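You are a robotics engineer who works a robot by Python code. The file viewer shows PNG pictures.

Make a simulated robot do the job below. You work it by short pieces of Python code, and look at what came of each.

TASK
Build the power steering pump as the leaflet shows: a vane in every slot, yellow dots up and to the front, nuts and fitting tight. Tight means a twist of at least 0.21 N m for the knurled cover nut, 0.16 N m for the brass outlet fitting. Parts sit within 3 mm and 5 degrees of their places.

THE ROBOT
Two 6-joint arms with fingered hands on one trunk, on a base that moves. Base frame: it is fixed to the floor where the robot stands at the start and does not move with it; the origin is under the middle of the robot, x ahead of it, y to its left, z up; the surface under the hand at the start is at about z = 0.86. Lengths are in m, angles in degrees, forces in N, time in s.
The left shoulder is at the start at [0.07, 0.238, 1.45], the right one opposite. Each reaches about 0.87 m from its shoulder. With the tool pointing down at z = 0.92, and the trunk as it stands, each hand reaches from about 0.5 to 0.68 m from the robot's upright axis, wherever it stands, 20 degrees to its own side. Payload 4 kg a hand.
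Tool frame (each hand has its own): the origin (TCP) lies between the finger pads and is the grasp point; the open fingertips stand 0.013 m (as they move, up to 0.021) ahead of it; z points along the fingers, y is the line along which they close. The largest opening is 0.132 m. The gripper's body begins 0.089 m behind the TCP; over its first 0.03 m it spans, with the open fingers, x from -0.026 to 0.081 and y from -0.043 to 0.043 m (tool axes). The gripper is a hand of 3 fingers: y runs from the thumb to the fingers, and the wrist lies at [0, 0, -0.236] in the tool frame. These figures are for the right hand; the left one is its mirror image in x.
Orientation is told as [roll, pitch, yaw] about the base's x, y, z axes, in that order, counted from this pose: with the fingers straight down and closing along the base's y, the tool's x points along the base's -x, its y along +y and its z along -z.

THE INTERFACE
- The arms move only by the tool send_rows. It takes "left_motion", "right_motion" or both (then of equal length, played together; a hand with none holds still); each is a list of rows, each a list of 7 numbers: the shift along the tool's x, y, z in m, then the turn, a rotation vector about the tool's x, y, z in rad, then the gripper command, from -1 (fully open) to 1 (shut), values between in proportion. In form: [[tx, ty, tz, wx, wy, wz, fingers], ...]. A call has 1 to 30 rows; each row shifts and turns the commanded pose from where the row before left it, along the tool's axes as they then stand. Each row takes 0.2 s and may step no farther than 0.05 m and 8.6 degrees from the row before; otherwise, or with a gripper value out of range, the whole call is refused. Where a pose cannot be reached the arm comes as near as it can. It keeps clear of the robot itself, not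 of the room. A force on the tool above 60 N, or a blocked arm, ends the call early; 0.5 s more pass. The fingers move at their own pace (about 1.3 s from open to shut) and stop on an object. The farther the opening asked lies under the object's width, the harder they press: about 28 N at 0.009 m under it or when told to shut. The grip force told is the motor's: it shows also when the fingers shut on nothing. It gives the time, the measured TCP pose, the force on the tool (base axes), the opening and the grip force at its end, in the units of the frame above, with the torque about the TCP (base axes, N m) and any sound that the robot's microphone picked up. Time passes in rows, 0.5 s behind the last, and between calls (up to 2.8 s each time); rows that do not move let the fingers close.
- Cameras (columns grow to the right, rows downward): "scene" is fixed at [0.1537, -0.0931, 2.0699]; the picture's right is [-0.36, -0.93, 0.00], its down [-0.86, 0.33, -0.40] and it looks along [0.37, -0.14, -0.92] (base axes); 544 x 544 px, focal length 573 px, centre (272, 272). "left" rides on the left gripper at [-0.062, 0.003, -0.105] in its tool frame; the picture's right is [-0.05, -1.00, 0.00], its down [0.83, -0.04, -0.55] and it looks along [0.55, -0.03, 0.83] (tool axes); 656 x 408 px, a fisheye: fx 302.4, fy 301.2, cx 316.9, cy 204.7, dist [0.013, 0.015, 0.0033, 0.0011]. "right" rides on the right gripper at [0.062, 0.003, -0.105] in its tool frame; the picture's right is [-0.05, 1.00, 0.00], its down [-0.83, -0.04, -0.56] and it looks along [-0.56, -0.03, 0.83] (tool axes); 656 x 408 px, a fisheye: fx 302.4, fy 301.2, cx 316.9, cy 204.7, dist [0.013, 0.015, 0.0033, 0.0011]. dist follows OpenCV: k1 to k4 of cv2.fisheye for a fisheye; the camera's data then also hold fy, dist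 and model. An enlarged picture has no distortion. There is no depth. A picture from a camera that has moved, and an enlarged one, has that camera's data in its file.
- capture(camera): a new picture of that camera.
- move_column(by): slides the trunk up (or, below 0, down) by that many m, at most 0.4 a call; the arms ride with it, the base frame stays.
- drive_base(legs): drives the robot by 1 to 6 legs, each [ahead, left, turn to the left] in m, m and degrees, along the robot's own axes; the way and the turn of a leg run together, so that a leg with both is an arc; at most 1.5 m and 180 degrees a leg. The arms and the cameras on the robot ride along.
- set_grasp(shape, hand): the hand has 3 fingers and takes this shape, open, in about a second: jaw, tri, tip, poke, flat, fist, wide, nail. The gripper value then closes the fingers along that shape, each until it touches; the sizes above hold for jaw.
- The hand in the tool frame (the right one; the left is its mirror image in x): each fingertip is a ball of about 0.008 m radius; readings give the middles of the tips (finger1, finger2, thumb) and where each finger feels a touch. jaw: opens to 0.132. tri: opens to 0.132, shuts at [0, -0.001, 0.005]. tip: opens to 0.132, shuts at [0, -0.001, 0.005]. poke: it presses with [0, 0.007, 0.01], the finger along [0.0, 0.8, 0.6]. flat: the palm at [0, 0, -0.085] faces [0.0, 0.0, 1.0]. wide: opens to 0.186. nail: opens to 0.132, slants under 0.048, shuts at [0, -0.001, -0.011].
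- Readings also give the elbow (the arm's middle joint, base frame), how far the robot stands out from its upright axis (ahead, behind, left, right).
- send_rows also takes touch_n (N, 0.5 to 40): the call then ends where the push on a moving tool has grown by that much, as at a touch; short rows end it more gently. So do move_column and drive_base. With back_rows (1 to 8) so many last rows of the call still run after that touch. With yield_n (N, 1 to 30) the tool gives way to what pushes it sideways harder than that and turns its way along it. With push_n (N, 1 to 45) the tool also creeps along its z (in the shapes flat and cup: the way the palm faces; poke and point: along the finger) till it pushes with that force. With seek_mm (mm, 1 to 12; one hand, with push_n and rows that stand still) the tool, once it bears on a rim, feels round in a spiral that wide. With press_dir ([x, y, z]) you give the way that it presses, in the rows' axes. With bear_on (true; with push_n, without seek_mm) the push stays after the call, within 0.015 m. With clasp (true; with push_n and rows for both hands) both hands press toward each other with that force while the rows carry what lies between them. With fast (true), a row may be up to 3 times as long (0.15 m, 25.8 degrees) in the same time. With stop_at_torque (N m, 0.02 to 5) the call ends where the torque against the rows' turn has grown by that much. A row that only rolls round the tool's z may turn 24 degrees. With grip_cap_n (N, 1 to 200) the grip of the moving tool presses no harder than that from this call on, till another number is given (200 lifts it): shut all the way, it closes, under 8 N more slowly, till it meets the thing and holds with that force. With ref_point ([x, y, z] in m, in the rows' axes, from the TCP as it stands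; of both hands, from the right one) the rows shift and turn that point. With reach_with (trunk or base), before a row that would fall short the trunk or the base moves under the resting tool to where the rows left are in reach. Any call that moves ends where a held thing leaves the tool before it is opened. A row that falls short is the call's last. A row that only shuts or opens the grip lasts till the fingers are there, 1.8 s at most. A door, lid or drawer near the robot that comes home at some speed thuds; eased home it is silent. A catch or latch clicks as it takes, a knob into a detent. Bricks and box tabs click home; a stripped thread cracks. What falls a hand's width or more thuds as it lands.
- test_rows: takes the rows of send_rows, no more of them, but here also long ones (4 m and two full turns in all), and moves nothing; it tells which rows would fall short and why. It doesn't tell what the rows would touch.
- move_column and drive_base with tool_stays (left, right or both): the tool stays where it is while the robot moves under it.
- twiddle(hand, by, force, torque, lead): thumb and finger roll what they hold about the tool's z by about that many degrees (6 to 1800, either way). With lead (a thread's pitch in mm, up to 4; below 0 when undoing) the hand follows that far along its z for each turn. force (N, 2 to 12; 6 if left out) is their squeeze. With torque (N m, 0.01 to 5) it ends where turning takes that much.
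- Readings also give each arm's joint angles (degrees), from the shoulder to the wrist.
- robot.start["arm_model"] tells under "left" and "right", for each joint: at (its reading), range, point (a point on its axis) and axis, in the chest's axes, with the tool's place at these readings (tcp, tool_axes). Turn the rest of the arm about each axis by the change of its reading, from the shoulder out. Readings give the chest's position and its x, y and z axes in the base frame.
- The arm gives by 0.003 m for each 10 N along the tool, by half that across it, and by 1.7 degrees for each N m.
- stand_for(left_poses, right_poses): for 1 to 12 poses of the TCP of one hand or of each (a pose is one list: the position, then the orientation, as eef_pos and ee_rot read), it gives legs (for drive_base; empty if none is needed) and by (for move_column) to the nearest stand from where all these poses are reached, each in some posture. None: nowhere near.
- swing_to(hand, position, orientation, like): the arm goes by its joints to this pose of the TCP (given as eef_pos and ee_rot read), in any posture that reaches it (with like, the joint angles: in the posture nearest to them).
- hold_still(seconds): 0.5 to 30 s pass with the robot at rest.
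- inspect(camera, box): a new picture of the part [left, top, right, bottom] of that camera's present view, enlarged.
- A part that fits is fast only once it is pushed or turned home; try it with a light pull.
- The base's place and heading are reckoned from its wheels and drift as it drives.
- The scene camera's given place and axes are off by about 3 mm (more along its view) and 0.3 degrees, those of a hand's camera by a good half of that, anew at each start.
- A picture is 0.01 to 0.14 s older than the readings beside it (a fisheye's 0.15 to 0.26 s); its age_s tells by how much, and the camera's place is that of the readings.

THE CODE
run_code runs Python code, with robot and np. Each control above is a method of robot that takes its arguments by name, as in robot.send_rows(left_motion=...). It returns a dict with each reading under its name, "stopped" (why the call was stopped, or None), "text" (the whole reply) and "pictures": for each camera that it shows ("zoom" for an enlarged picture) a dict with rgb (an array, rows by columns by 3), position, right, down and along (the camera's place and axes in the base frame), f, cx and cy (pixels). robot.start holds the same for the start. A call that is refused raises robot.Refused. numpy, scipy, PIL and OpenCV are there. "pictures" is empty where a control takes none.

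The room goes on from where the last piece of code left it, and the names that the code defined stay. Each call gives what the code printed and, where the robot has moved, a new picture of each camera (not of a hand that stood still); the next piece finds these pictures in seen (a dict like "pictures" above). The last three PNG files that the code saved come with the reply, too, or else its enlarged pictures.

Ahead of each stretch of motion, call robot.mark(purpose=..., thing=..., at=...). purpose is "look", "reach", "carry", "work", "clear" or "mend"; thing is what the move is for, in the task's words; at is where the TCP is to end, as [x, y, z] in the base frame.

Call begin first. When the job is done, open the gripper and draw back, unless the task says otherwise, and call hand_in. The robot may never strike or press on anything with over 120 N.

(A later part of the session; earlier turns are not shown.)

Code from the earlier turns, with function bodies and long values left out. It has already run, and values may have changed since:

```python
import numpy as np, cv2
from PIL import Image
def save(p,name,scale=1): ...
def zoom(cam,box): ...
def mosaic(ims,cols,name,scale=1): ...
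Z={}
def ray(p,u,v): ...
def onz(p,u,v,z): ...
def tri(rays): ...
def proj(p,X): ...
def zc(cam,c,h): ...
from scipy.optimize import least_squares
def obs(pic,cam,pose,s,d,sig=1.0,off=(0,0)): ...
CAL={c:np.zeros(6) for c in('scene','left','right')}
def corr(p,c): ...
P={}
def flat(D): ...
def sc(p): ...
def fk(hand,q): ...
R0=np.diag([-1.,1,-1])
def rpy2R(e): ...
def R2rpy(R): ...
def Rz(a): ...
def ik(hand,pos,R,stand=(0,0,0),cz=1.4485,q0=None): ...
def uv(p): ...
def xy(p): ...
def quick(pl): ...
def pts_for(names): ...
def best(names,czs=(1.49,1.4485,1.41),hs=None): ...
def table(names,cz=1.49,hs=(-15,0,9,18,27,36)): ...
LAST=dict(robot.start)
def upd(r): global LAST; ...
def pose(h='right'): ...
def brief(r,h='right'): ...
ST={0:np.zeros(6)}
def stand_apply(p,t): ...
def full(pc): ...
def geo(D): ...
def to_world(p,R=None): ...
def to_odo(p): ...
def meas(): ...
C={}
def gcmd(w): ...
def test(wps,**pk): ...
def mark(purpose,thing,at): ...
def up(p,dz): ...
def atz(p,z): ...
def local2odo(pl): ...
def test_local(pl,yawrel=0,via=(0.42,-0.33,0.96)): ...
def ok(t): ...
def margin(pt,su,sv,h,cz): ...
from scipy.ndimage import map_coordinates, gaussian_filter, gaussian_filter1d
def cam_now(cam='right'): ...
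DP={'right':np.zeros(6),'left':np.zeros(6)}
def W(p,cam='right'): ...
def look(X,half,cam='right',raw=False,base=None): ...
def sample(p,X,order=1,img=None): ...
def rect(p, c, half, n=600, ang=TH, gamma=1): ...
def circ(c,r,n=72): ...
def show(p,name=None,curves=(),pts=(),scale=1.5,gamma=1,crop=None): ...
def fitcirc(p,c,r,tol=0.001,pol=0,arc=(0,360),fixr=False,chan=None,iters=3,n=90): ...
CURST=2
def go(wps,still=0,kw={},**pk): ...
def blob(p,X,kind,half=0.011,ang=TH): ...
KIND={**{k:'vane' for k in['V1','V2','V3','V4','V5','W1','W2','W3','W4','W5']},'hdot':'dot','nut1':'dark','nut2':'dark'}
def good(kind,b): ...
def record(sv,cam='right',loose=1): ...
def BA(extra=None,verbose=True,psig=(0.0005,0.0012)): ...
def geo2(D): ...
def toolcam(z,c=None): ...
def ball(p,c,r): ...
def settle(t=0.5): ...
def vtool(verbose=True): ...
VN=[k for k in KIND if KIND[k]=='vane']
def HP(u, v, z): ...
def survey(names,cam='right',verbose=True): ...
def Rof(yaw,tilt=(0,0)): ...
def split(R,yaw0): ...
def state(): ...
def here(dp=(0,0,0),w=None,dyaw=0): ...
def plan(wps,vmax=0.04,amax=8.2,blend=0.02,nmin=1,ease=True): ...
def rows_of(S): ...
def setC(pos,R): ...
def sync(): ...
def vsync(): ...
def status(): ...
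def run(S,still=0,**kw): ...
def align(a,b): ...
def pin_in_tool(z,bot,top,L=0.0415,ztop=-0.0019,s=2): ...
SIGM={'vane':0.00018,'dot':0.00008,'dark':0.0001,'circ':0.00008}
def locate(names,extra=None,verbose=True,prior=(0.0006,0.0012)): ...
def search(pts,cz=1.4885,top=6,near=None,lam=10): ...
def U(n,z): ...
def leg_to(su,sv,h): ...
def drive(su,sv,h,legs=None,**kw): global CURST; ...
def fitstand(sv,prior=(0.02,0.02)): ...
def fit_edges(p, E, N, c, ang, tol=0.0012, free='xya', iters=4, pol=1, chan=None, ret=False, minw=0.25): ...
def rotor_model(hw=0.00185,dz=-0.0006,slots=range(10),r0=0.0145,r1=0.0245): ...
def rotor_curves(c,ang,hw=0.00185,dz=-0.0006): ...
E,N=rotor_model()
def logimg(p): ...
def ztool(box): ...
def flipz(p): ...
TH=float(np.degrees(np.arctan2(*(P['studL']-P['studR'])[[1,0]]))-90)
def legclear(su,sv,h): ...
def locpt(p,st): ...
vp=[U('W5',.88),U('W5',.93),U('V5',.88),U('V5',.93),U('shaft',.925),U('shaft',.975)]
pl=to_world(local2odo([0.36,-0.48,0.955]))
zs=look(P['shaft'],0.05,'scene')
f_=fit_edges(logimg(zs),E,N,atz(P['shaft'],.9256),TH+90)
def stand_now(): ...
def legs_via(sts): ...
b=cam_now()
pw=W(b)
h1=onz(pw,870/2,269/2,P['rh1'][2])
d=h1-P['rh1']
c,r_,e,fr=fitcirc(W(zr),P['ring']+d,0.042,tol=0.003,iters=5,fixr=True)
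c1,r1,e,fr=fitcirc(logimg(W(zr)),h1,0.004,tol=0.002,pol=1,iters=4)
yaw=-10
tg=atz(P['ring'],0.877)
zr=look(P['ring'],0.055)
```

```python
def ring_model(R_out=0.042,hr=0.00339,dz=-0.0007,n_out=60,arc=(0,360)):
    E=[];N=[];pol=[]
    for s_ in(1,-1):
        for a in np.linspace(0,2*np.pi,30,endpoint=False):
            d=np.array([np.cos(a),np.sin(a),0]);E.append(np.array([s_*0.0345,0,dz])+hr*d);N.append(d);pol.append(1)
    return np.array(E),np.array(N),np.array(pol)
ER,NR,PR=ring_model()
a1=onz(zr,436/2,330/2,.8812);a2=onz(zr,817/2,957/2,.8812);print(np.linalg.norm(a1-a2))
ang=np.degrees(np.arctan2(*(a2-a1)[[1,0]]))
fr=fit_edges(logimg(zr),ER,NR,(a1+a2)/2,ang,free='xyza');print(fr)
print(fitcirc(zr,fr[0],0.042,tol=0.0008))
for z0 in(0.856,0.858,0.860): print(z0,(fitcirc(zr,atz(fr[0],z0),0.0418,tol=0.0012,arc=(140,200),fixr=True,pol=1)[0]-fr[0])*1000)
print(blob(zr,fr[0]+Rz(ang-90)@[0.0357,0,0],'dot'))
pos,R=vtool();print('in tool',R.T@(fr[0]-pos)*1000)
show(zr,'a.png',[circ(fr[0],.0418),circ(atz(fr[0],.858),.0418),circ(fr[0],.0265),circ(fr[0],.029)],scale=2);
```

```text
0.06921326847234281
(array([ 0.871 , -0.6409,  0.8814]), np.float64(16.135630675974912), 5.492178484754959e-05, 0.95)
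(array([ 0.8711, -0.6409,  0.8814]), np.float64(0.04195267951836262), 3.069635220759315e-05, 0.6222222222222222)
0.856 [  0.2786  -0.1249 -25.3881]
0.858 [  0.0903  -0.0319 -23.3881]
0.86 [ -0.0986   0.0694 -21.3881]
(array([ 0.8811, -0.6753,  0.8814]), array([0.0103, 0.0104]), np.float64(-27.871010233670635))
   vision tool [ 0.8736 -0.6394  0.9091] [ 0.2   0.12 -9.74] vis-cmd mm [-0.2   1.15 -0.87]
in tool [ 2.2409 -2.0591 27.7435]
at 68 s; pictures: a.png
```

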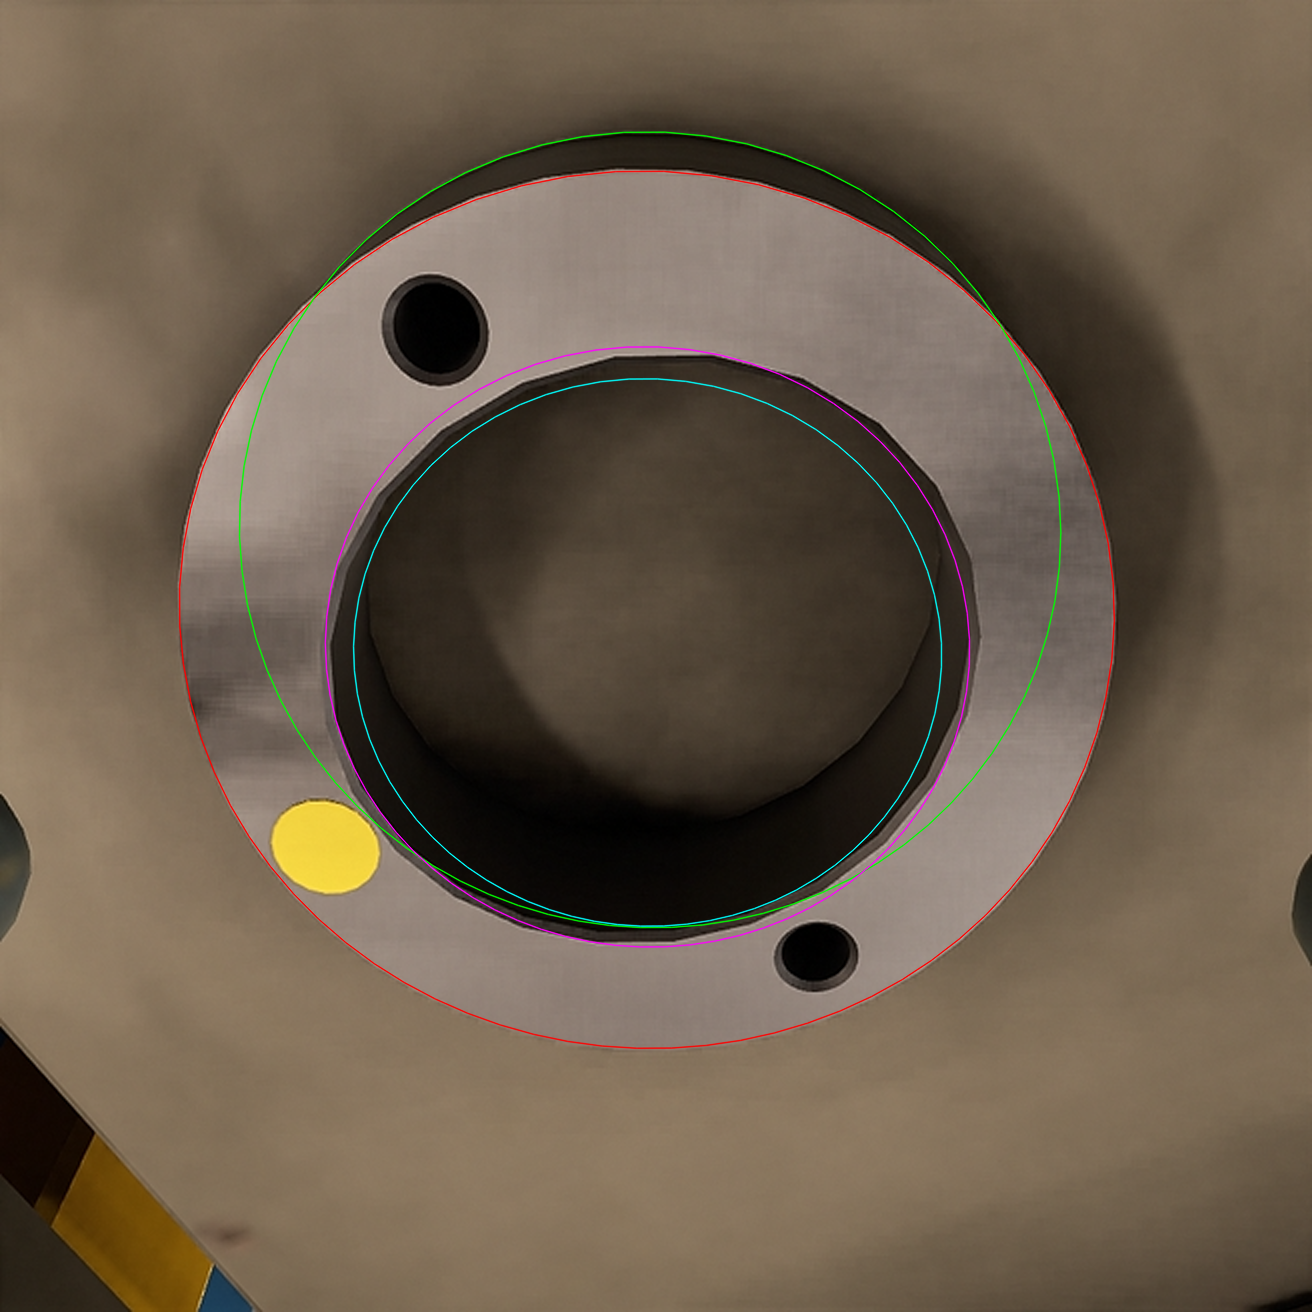

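```python
pos,R=vsync();rc=fr[0]
tg=up(rc,-0.0045)-Rof(yaw)@np.array([0,0.0007,0])
go([(up(tg,0.015),yaw,None,(0,0)),(tg,)],vmax=0.015,still=2)
def ring_in_hand(c,a,free='xyza'):
    zt=flipz(ztool([190,70,445,290]));f=fit_edges(logimg(zt),ER,NR,c,a,free=free,tol=0.002,iters=5);print('ring in hand',f);return f,zt
f1,zt=ring_in_hand([0,0.0007,0.0045],fr[1]-yaw)
if f1[3]>0.7 and np.linalg.norm(f1[0][:2]-[0,0.0007])<0.002:
    r=run([here(w=0.0)],still=2,grip_cap_n=28)
    f1,zt=ring_in_hand(f1[0],f1[1])
    mark('carry','ring',atz(P['shaft'],0.924))
    go([(up(C['p'],0.04),),(np.r_[xy([0.675,-0.868])[:2],0.955],-28)],still=2)
    f2,zt=ring_in_hand(f1[0],f1[1])
show(zt,'a.png',[circ(f1[0],.042)],scale=1.5);
```

```text
vision tool [ 0.8736 -0.6394  0.9091] [ 0.2   0.12 -9.74] vis-cmd mm [-0.2   1.15 -0.87]
t 69.7 stop: None | pos [0.8649, -0.6533, 0.8776] rot [0.0, -0.3, -11.1] F [-0.2, -0.5, -0.3] T [0.02, 0.04, -0.01] w 0.1043 gf 0.1 q [13.8, 25.2, 0.0, 60.4, 24.9, -76.5, -58.0]
    right joints allow a turn about the tool's z of: [230.0, -110.0]
    meanF [0.43, 0.31, 0.07]
   world [ 0.8712 -0.6425  0.8777] yaw -10.27 tilt [-0.05 -0.3 ] | meas-cmd mm [ 0.3  -0.9   0.79] dyaw -0.27 dtilt [-0.05 -0.3 ]
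ring in hand (array([0.0008, 0.0004, 0.0043]), np.float64(26.55001368834074), 5.845858336689418e-05, 0.9333333333333333)
t 71.9 stop: None | pos [0.8649, -0.6531, 0.8775] rot [0.0, -0.3, -11.1] F [0.9, -0.1, 0.9] T [-0.02, 0.02, -0.04] w 0.0762 gf 27.9 q [13.8, 25.2, 0.0, 60.4, 24.9, -76.5, -57.9]
    right_touch: [[0.0096, 0.0411, 0.0069], [-0.0101, 0.0414, 0.0062], [-0.0003, -0.0411, 0.0043]]
    right joints allow a turn about the tool's z of: [230.0, -110.0]
    meanF [0.06, 0.31, 0.04]
   world [ 0.8712 -0.6423  0.8776] yaw -10.27 tilt [-0.05 -0.3 ] | meas-cmd mm [ 0.29 -0.7   0.69] dyaw -0.27 dtilt [-0.05 -0.3 ]
ring in hand (array([0.0008, 0.    , 0.0038]), np.float64(26.63541898617656), 5.175106198632758e-05, 0.95)
t 73.6 stop: None | pos [0.8497, -0.7003, 0.9557] rot [-0.1, -0.1, -29.0] F [-0.6, -0.5, -6.0] T [-0.02, -0.01, 0.03] w 0.0761 gf 27.6 q [2.3, 38.6, 0.0, 82.1, 38.5, -86.0, -32.7]
    right_touch: [[0.0106, 0.0404, 0.006], [-0.01, 0.0418, 0.0063], [0.0006, -0.0407, 0.0041]]
    right joints allow a turn about the tool's z of: [200.0, -140.0]
    meanF [-0.23, -0.29, -4.94]
   world [ 0.8567 -0.6897  0.9558] yaw -28.17 tilt [-0.13 -0.04] | meas-cmd mm [0.59 0.33 0.78] dyaw -0.17 dtilt [-0.13 -0.04]
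ring in hand (array([ 0.0001, -0.    ,  0.0042]), np.float64(26.475250931266466), 5.5499892196507997e-05, 0.7)
at 74 s; pictures: scene, right, a.png
```

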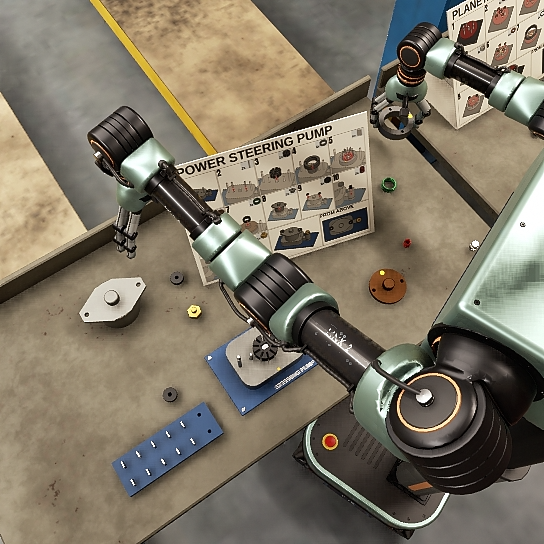

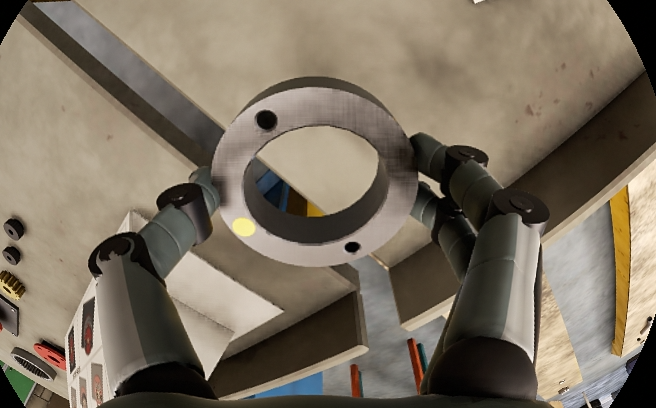

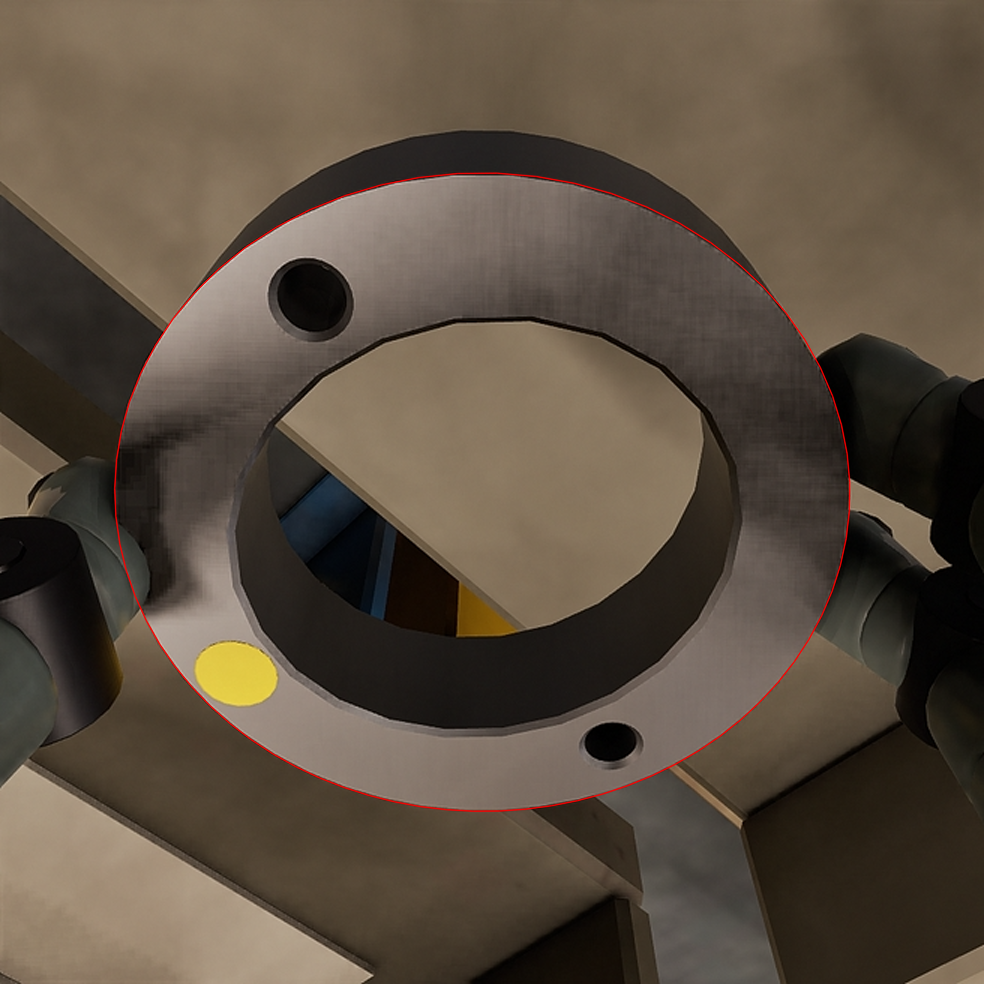

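```python
go([(np.r_[xy([0.55,-0.855])[:2],0.96],-38)])
drive(0,0,0,legs=legs_via([(-0.13,-0.45,20),(-0.15,0.11,18)]))
print(stand_now(),uv(C['p']))
b=cam_now();show(W(b),'a.png',pts=[P[k] for k in['hdot','studL','studR','valve','bNL','bFL','bNR','nut1','nut2']],scale=2);
```

```text
t 75.0 stop: None | pos [0.7225, -0.7154, 0.9614] rot [-0.2, -0.3, -39.0] F [0.0, 0.0, -4.8] T [0.0, 0.01, 0.0] w 0.0761 gf 27.8 q [-25.0, 49.1, 0.0, 108.8, 44.0, -77.9, -3.2]
    right_touch: [[0.0095, 0.0406, 0.0056], [-0.01, 0.0405, 0.005], [0.0003, -0.0403, 0.0048]]
    right joints allow a turn about the tool's z of: [170.0, -160.0]
   world [ 0.7297 -0.7067  0.9615] yaw -38.17 tilt [-0.34 -0.11] | meas-cmd mm [-1.72 -0.61  1.48] dyaw -0.17 dtilt [-0.34 -0.11]
leg [[-0.1825, 0.1883, -0.57], [0.1634, 0.536, -2.0]]
t 80.2 stop: None | pos [0.3182, -0.1371, 0.9609] rot [-0.2, -0.3, -42.3] F [0.8, -0.6, -5.1] T [-0.02, -0.01, -0.01] w 0.0761 gf 27.4 q [-24.9, 49.1, 0.0, 108.7, 44.1, -77.9, -3.4]
    right_touch: [[0.0108, 0.0399, 0.0061], [-0.0095, 0.0416, 0.0055], [0.0001, -0.0412, 0.0038]]
[-0.1649, 0.0777, 29.7]
t 80.8 stop: None | pos [0.318, -0.1388, 0.9604] rot [-0.2, -0.3, -42.3] F [-0.4, -0.4, -5.4] T [0.01, 0.01, -0.03] w 0.0761 gf 28.0 q [-25.0, 49.2, 0.0, 108.7, 44.1, -77.9, -3.4]
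    right_touch: [[0.0099, 0.0402, 0.0065], [-0.0092, 0.0415, 0.0063], [-0.0003, -0.0409, 0.0032]]
   tips [[0.0123, 0.0462, 0.0062], [-0.0121, 0.0467, 0.0058], [-0.0003, -0.0466, 0.0037]]
   world [ 0.3169 -0.136   0.9605] yaw -41.47 tilt [-0.35 -0.09] | meas-cmd mm [-414.58  570.04    0.48] dyaw -3.47 dtilt [-0.35 -0.09]
(np.float64(-0.14775082822914112), np.float64(0.11027947582858608), np.float64(17.273904153193456)) [ 0.2772 -0.2051  0.9605]
at 81 s; pictures: scene, right, left, a.png
```

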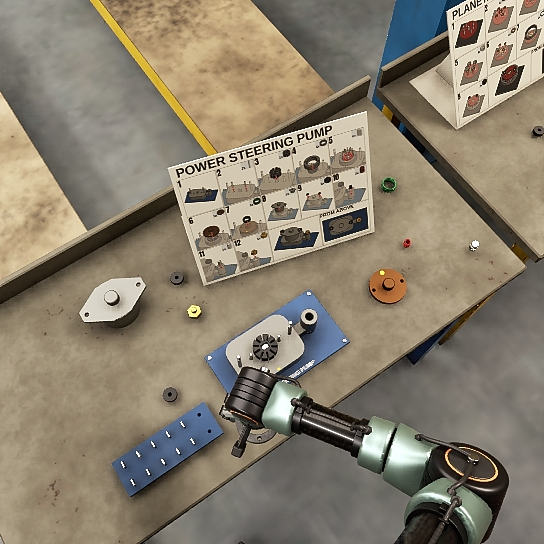

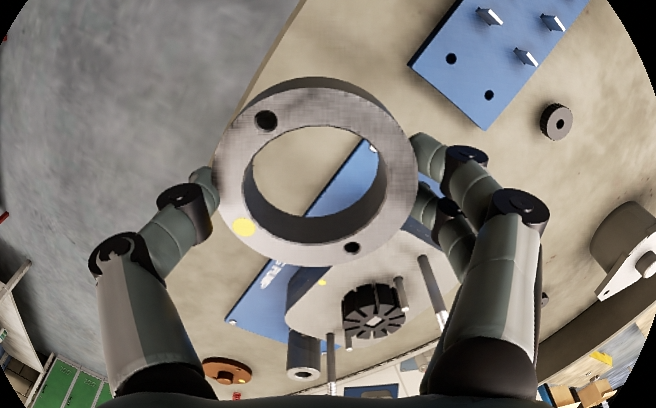

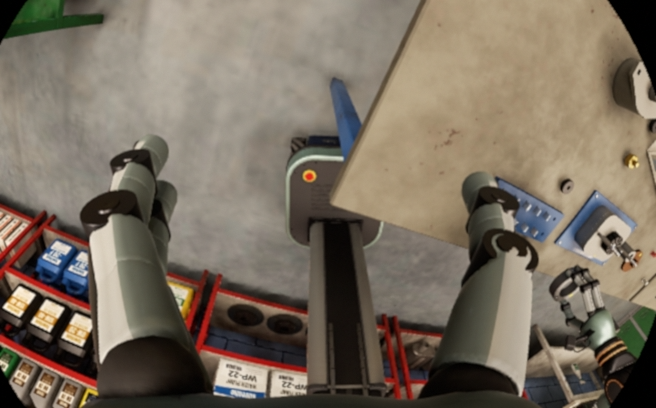

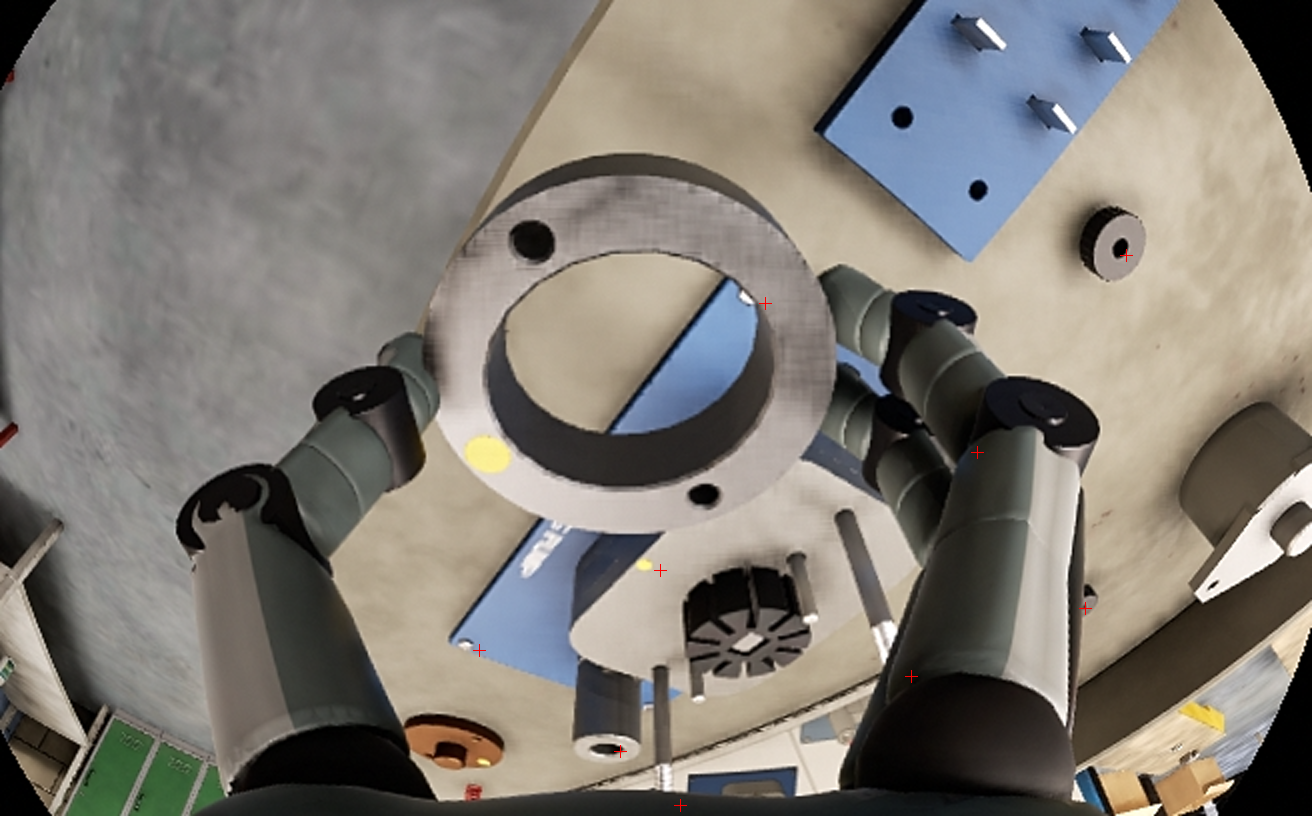

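```python
def coarse(b,d,s=2):
    fitstand({k:(b,np.array(q)/s) for k,q in d.items()})
coarse(b,dict(hdot=(644,564),bNR=(466,644),nut1=(1120,248),valve=(606,748),pdot=(484,762)))
sv=survey(VN+['hdot','nut1','pdot','valve'])
fitstand(sv)
f2,zt=ring_in_hand(f1[0],f1[1])
yaw=TH-90-f2[1]
hov=atz(P['shaft']-Rz(yaw)@f2[0],0.964)
go([(HP(-95,10,0.975),-72,None,(0,0)),(HP(-35,2,0.975),-86),(hov,yaw)],still=2,blend=0.025)
f2,zt=ring_in_hand(f2[0],f2[1])
sv=locate(['hdot','studL','studR','nut2','pdot','valve']);pos,R=vtool()
save(zt,'a.png',2)
```

```text
stand ['hdot', 'bNR', 'nut1', 'valve', 'pdot'] [ 7.24  6.86  0.08  0.01 -0.02 23.04] DP [ 0.   -0.02  0.04  0.1  -0.45 -0.34] res [0.8 0.8 0.7 2.2 0.8 0.3 0.3 1.2 0.1 2.5]
   V1 off [0.38 0.38] dims [ 2.21 12.17] ang 14.0 
   V2 off [0.39 0.26] dims [ 2.36 12.16] ang 13.9 
   W1 off [0.23 0.45] dims [ 2.07 11.98] ang 13.5 
   hdot off [ 0.95 -0.74] dims [6.02 6.07] ang -57.7 
   nut1 off [0.61 0.22] dims [8.71 8.76] ang -71.9 
   pdot off [ 2.19 -2.81] dims [10.5  10.66] ang -70.9 
   valve off [0.28 0.26] dims [17.96  0.5 ] ang 0.0 REJ
stand ['V1', 'V2', 'W1', 'hdot', 'nut1', 'pdot'] [ 7.06  6.58  0.08  0.01 -0.02 22.69] DP [ 0.   -0.39  0.58  1.02  0.32  0.22] res [0.3 0.4 0.5 0.6 0.7 1.1 0.3 0.5 0.4 0.4 0.2 0.5]
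ring in hand (array([0.0005, 0.0001, 0.0038]), np.float64(26.318524671640752), 4.728289714359703e-05, 0.6833333333333333)
t 83.9 stop: None | pos [0.4535, -0.2084, 0.9657] rot [-0.1, 0.0, -104.5] F [-0.1, -0.4, -4.9] T [0.0, 0.01, 0.01] w 0.0761 gf 28.2 q [-2.3, 49.4, 0.0, 77.7, 50.4, -79.6, 34.8]
    right_touch: [[0.0105, 0.0404, 0.0053], [-0.01, 0.0408, 0.006], [-0.0002, -0.0412, 0.0039]]
    right joints allow a turn about the tool's z of: [130.0, -200.0]
    meanF [0.08, 0.23, -5.17]
   world [ 0.4607 -0.2017  0.9658] yaw -103.20 tilt [0.02 0.1 ] | meas-cmd mm [-0.22  0.79  1.78] dyaw -0.14 dtilt [0.02 0.1 ]
ring in hand (array([0.0007, 0.0002, 0.0035]), np.float64(26.32823611799685), 6.40024958327966e-05, 0.6666666666666666)
   locate ['studL'] DP [-0.25  0.17  0.   -0.06 -0.08 -0.07] res 0.1
   vision tool [ 0.4609 -0.202   0.9653] [   0.08    0.09 -103.07] vis-cmd mm [-0.08  0.49  1.26]
at 84 s; pictures: scene, right, a.png
```

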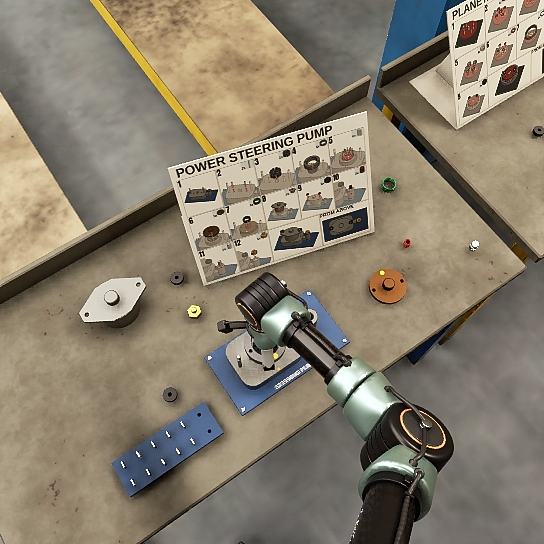

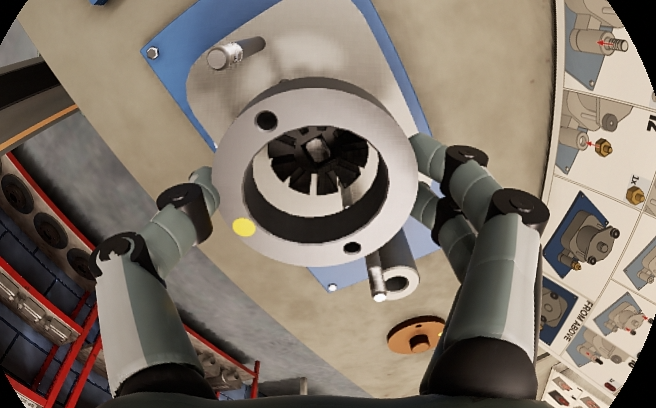

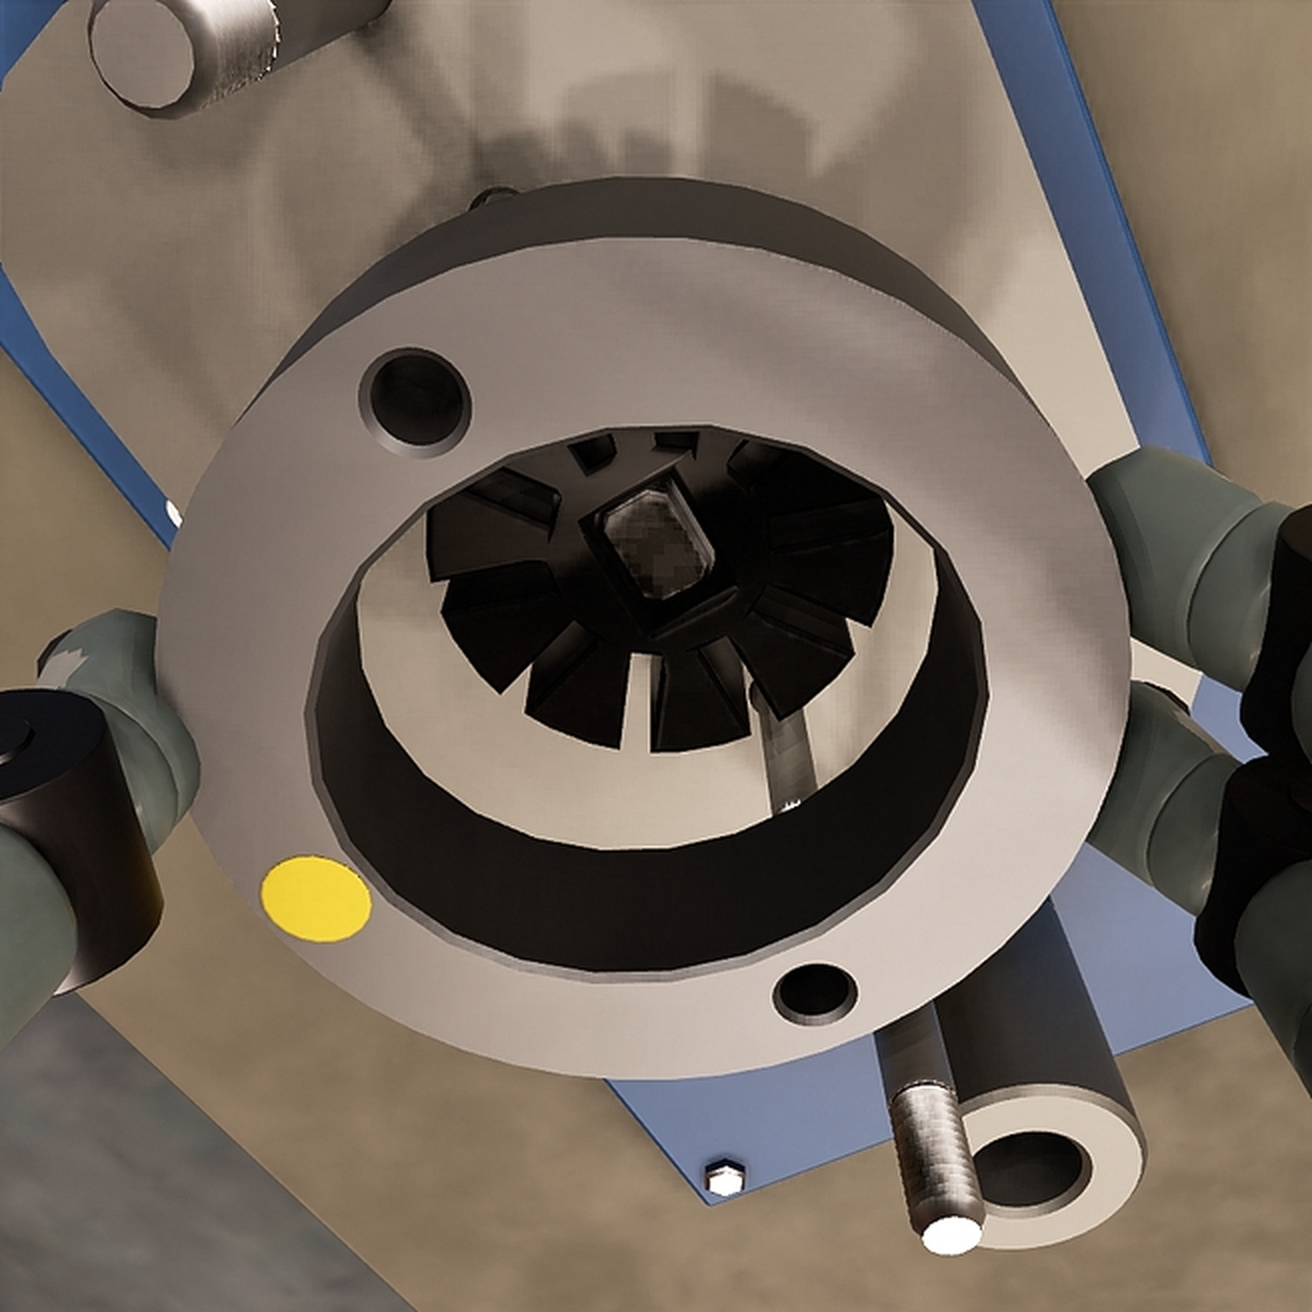

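```python
sv=survey(['studL','studR','valve'])
zs_={k:look(P[k],0.012,raw=True) for k in['bNL','bNR','bFL','studR']}
mosaic([rect(W(z),P[k],0.008,400) for k,z in zs_.items()],4,'a.png')
```

```text
studL off [0. 0.] dims [3.03 0.97] ang 0.0 
   studR off [1.13 0.5 ] dims [3.93 0.68] ang 0.0 REJ
   valve off [ 1.25 -0.79] dims [18.15  0.42] ang 0.0 REJ
Traceback (most recent call last):
  File "code61", line 3, in <module>
    zs_={k:look(P[k],0.012,raw=True) for k in['bNL','bNR','bFL','studR']}
           ~~~~^^^^^^^^^^^^^^^^^^^^^
  File "code22", line 14, in look
    z=zoom(cam,box)
  File "code2", line 3, in zoom
    return robot.inspect(camera=cam,box=list(box))['pictures']['zoom']
           ~~~~~~~~~~~~~^^^^^^^^^^^^^^^^^^^^^^^^^^
Refused: -40 is not a number from 0 to 408
at 84 s; pictures: 535_zoom.png, 537_zoom.png, 539_zoom.png
```

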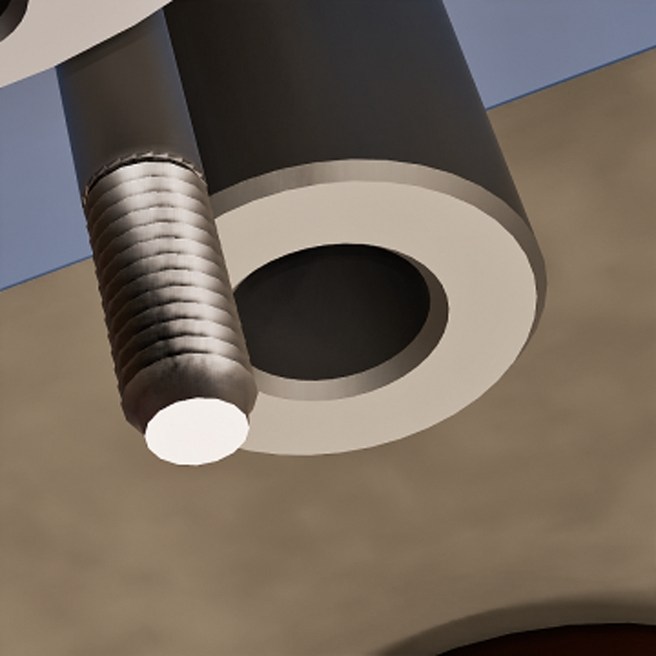

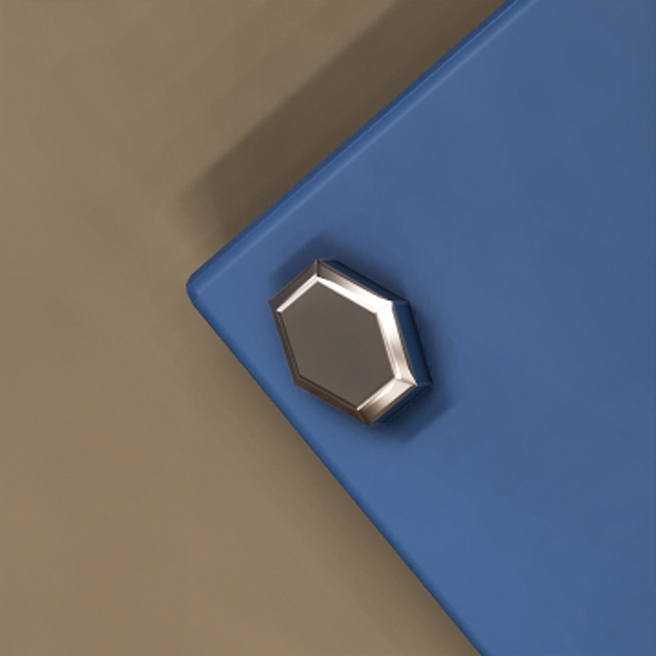

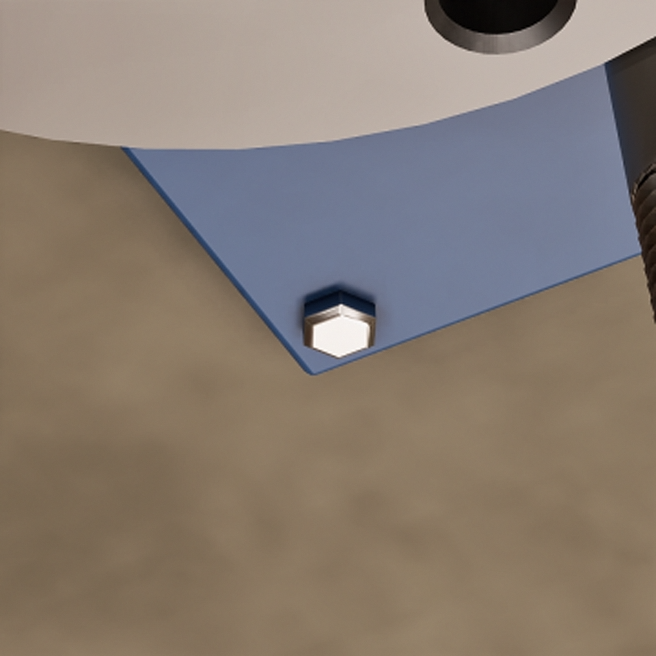

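```python
def cmodel(r,n=48,dz=0):
    a=np.linspace(0,2*np.pi,n,endpoint=False);D=np.stack([np.cos(a),np.sin(a),0*a],1);return D*r+[0,0,dz],D
def hexmodel(ap,ang,n=8,dz=0):
    E=[];N=[]
    for k in range(6):
        R=Rz(ang+60*k)
        for t in np.linspace(-.4,.4,n): E.append(R@[ap,t*ap,dz]);N.append(R@[1,0,0])
    return np.array(E),np.array(N)
def hough(p,c,E,N,rng=0.003,res=0.00007,pol=0,ang=0,chan=None):
    E=E@Rz(ang).T;N=N@Rz(ang).T;z=c[2]+E[:,2].mean()
    half=np.abs(E[:,:2]).max()+rng+4*res;n=int(2*half/res)//2*2+1;t=(np.arange(n)-n//2)*res
    X=np.stack(np.meshgrid(t,t,indexing='ij')+[np.zeros((n,n))] if isinstance(np.meshgrid(t,t),list) else list(np.meshgrid(t,t,indexing='ij'))+[np.zeros((n,n))],-1)+[c[0],c[1],z]
    g=p['rgb'].astype(float)@(np.array(chan) if chan is not None else np.ones(3)/3)
    I=sample(p,X,img=g);gx=np.nan_to_num(gaussian_filter(I,1.3,order=(1,0)));gy=np.nan_to_num(gaussian_filter(I,1.3,order=(0,1)))
    mag=np.hypot(gx,gy);sat=np.percentile(mag,90)+1e-6;gx/=mag+sat;gy/=mag+sat
    m=int(rng/res);S=np.zeros((2*m+1,2*m+1))
    for e,nn in zip(E,N):
        i=int(round(e[0]/res))+n//2;j=int(round(e[1]/res))+n//2
        d=gx[i-m:i+m+1,j-m:j+m+1]*nn[0]+gy[i-m:i+m+1,j-m:j+m+1]*nn[1]
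        S+=d*d if pol==0 else np.clip(d*pol,0,None)**2
    i,j=np.unravel_index(S.argmax(),S.shape)
    return np.array([c[0]+(i-m)*res,c[1]+(j-m)*res,c[2]]),S.max()/len(E)
def findm(p,c,E,N,pol=0,ang=0,rng=0.003,free='xy',chan=None):
    c1,sc1=hough(p,c,E,N,rng=rng,pol=pol,ang=ang,chan=chan)
    f=fit_edges(p,E,N,c1,ang,tol=0.0003,free=free,iters=2,pol=pol,chan=chan,minw=0.1)
    return f[0],f[1],sc1,f[3]
zs_={k:look(P[k],0.012,raw=True) for k in['bNL','bNR']}
ims=[rect(W(z),P[k],0.008,400) for k,z in zs_.items()]
ims+=[rect(W(Z['s4_h'],'scene'),P['studL'],0.008,400)]
for k in['bNL','bFL','bNR','bFR']: ims.append(rect(look(P[k],0.02,'scene'),P[k],0.008,400))
mosaic(ims,4,'a.png')
for k,r_ in(('studL',.00294),('studR',.00294),('valve',.0168)): 
    z=look(P[k],max(.014,r_+.005));f=findm(z,P[k],*cmodel(r_));print(k,(f[0]-P[k])*1000,f[2:])
```

```text
studL [ 0.0311 -0.0014  0.    ] (np.float64(0.44086127449512263), 0.875)
studR [ 1.0736 -2.6164  0.    ] (np.float64(0.5075977823842032), 1.0)
valve [ 1.6279 -2.1776  0.    ] (np.float64(0.2484785349997959), 0.4166666666666667)
at 84 s; pictures: a.png
```

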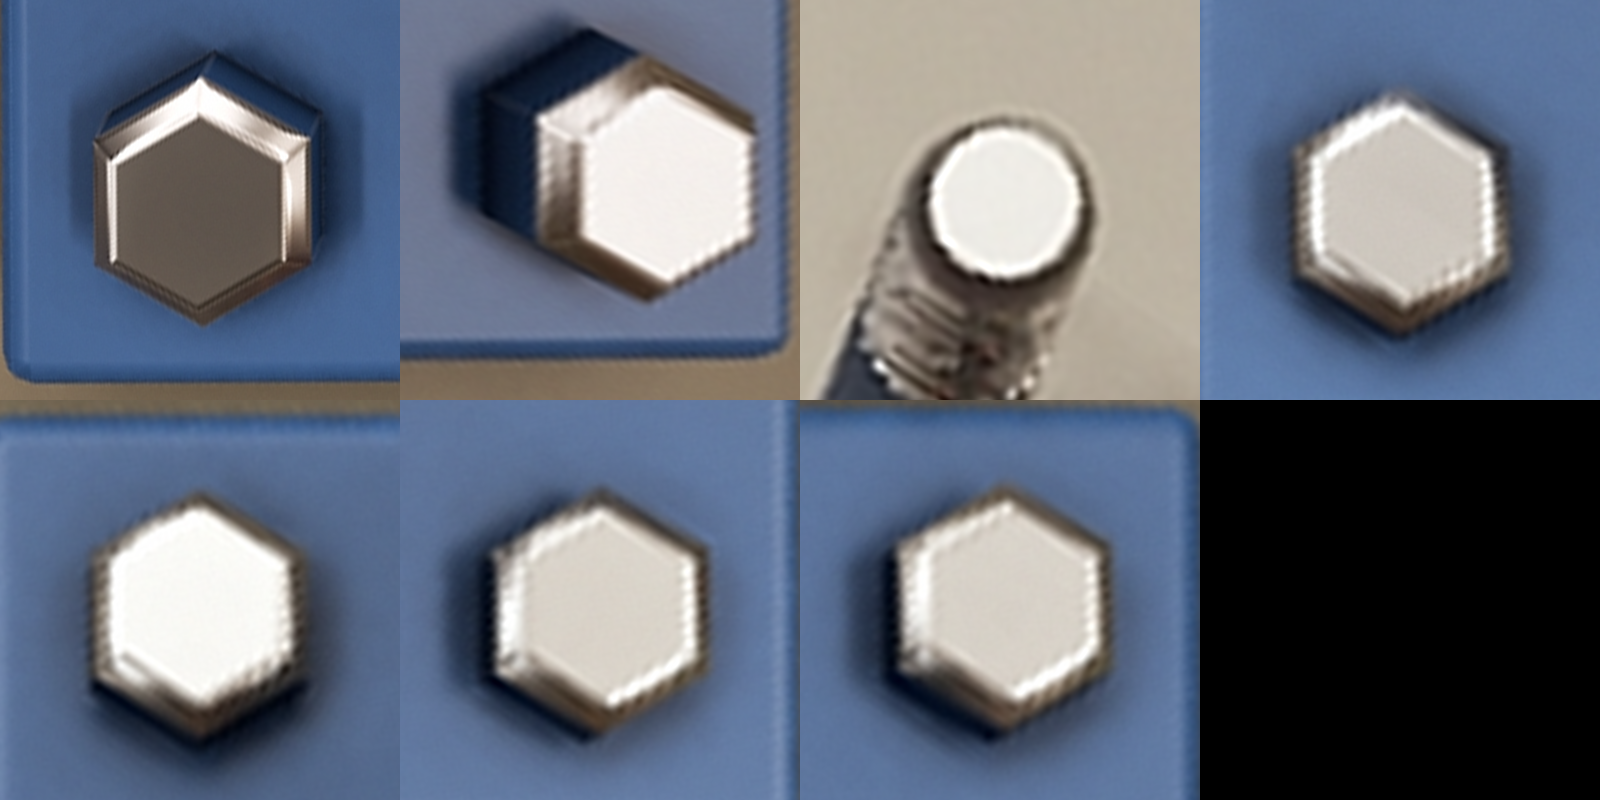

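```python
MODEL={'studL':cmodel(.00296),'studR':cmodel(.00296),'valve':cmodel(.0168,72),'holeL':cmodel(.00412),'holeR':cmodel(.00412)}
for k in['bNL','bFL','bNR','bFR']: MODEL[k]=hexmodel(.0033,TH+90)
for k in MODEL: KIND[k]='model'
SIGM['model']=0.0001
def survey(names,cam='right',verbose=True,rng=0.004,cache=None):
    b=cam_now(cam);out={};pw=W(b,cam)
    for n in names:
        q=proj(pw,P[n])
        if not(10<q[0]<b['rgb'].shape[1]-10 and 10<q[1]<b['rgb'].shape[0]-10): continue
        if cache is not None and n in cache: z=cache[n]
        else:
            z=look(P[n],0.014 if KIND[n]!='model' else max(0.012,np.abs(MODEL[n][0]).max()+.006),cam,raw=True,base=b)
            if cache is not None: cache[n]=z
        p=W(z,cam)
        if KIND[n]=='model':
            try: c,a,sc1,fr=findm(p,P[n],*MODEL[n],rng=rng)
            except Exception as ex: continue
            bl=(c,np.array([sc1,fr])/1000,0);g=fr>0.6 and sc1>0.3
        else:
            bl=blob(p,P[n],KIND[n]);g=good(KIND[n],bl)
        if verbose and bl: print('  ',n,'off',((bl[0]-P[n])*1000).round(2)[:2],'dims',(bl[1]*1000).round(2),'ang %.1f'%bl[2],'' if g else 'REJ')
        if g: out[n]=(z,proj(p,bl[0]))
    return out
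def solve_dp(sv,prior,x0=None):
    def f(x):
        o=[x/np.array([prior[0]]*3+[prior[1]]*3)]
        for n,(z,q) in sv.items():
            p=stand_apply(corr(z,CAL['right']+x),ST[CURST]);d=(P[n]-p['position'])@p['along']
            sg=np.hypot(SIGM.get(KIND.get(n),0.00015)/d,0.0004)*z['f']
            e=(proj(p,P[n])-q)/sg;o.append(np.sign(e)*np.sqrt(8*np.log1p(e*e/8)))
        return np.concatenate(o)
    s=least_squares(f,np.zeros(6) if x0 is None else x0,x_scale=.001)
    return s.x,dict(zip(sv,np.linalg.norm(s.fun[6:].reshape(-1,2),axis=1)))
def locate(names,extra=None,verbose=True,prior=(0.001,0.0015)):
    DP['right']=np.zeros(6);cache={}
    for rng in(0.004,0.0012):
        sv=survey(names,verbose=False,rng=rng,cache=cache)
        if extra: sv.update(extra)
        x,res=solve_dp(sv,prior,DP['right']);DP['right']=x
    if verbose: print('   locate',{k:round(float(v),1) for k,v in res.items()},'DP',(x*1000).round(2))
    if cache: Image.fromarray(np.zeros((8,8,3),np.uint8))
    return sv
HL=['hdot','studL','studR','valve','bNL','bFL','bNR','bFR']
sv=locate(HL);pos,R=vsync()
RG=R0@f2[0]+[0,0,0.0224]
print('ring bottom rel',(pos+R@RG-atz(P['shaft'],0.9363))*1000,'yaw',C['yaw']+f2[1]-(TH-90))
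# pins' tops from the scene camera (earlier picture)
ps_=W(Z['s4_h'],'scene')
for k,q in(('holeL',(357.5,645)),('holeR',(738.5,395))): print(k,(onz(ps_,q[0]/2,q[1]/2,.9363)-P[k])*1000)
print('stud check',[(onz(ps_,q[0]/2,q[1]/2,P[k][2])-P[k])*1000 for k,q in(('studL',(189.5,677)),('studR',(897,212)))])
```

```text
locate {'studL': 0.4, 'studR': 0.6, 'valve': 0.8, 'bNL': 0.3, 'bNR': 1.1} DP [-0.87 -0.7   1.8  -0.13 -2.16  2.43]
   vision tool [ 0.46   -0.2021  0.9633] [   0.06    0.09 -103.26] vis-cmd mm [-0.98  0.46 -0.72]
ring bottom rel [-0.9655  0.2394  8.0951] yaw -0.19048176060135802
holeL [ 0.1649 -0.1918 29.7653]
holeR [ 0.0354 -0.0442 29.7632]
stud check [array([-0.048 , -0.1319,  0.    ]), array([ 0.0158, -0.1995, -0.    ])]
at 84 s; pictures: 564_zoom.png, 565_zoom.png, 566_zoom.png
```

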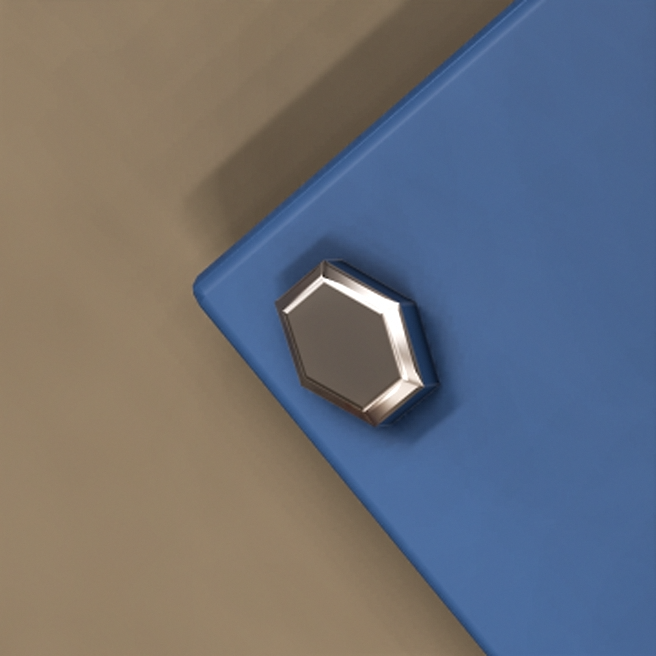

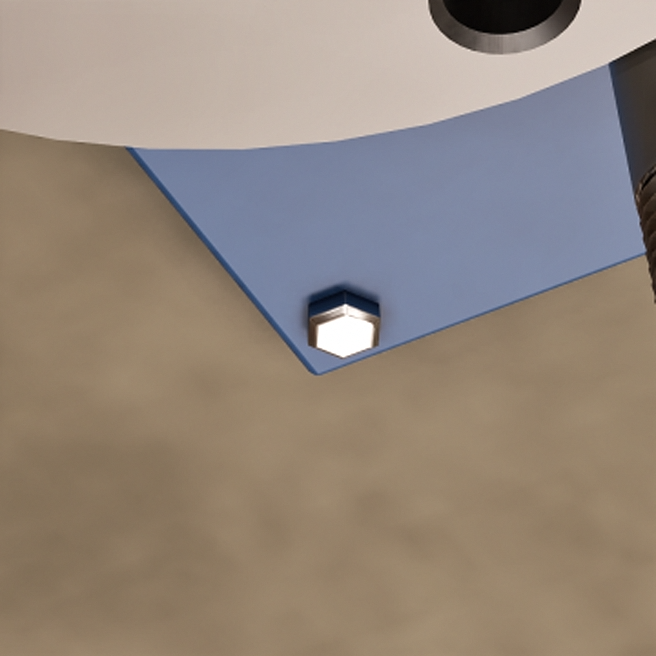

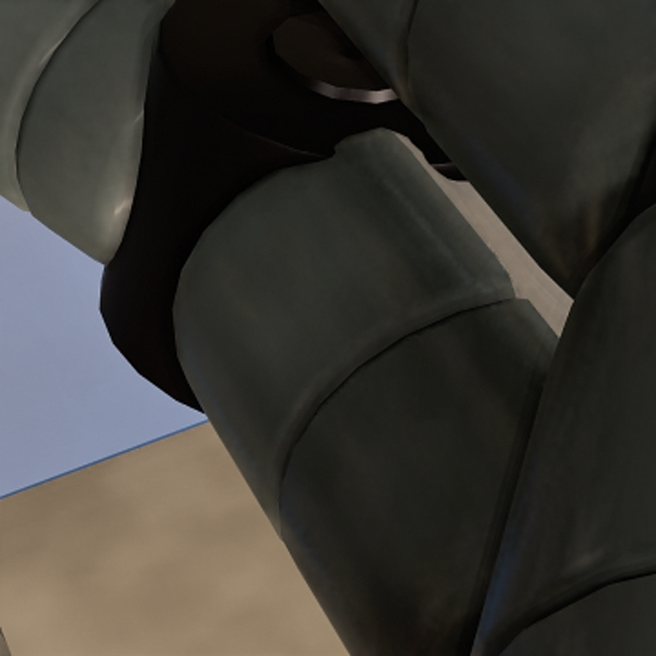

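```python
def nopic(): Image.fromarray(np.zeros((8,8,3),np.uint8)).save('z.png')
e=pos+R@RG-atz(P['shaft'],0.9363)
p1=C['p']-np.array([e[0]*.7,e[1]*.7,e[2]-0.0015])
go([(up(p1,0.003),C['yaw']+0.15),(p1,)],vmax=0.004,still=2)
sv=locate(HL);pos,R=vsync()
f2,zt=ring_in_hand(f2[0],f2[1]);RG=R0@f2[0]+[0,0,0.0224]
e=pos+R@RG-atz(P['shaft'],0.9363)
print('ring bottom rel',e*1000,'yaw',C['yaw']+f2[1]-(TH-90));nopic()
```

```text
t 85.0 stop: None | pos [0.4536, -0.2087, 0.9583] rot [0.0, 0.1, -104.4] F [0.4, 0.1, -5.2] T [0.01, -0.02, 0.03] w 0.0761 gf 28.1 q [-1.9, 48.5, 0.0, 76.6, 49.7, -79.1, 34.0]
    right_touch: [[0.0097, 0.0399, 0.0068], [-0.01, 0.041, 0.0056], [-0.0003, -0.0413, 0.0044]]
    right joints allow a turn about the tool's z of: [130.0, -200.0]
    meanF [0.38, -0.27, -5.16]
   world [ 0.4609 -0.202   0.9584] yaw -103.10 tilt [ 0.1  -0.02] | meas-cmd mm [0.2  0.2  1.69] dyaw 0.01 dtilt [0.03 0.06]
   locate {'studL': 0.2, 'studR': 0.6, 'valve': 0.9, 'bNL': 0.1, 'bNR': 0.6} DP [-1.28 -2.02  0.41  1.07 -0.53  0.02]
   vision tool [ 0.4598 -0.2019  0.9575] [  -0.03    0.11 -103.07] vis-cmd mm [-0.86  0.29  0.8 ]
ring in hand (array([ 0.0012, -0.0001,  0.0031]), np.float64(26.800114209691046), 5.98500866806543e-05, 0.9333333333333333)
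ring bottom rel [-1.497  -0.0459  1.9206] yaw 0.4747759663169262
at 85 s; pictures: scene, right, z.png
```

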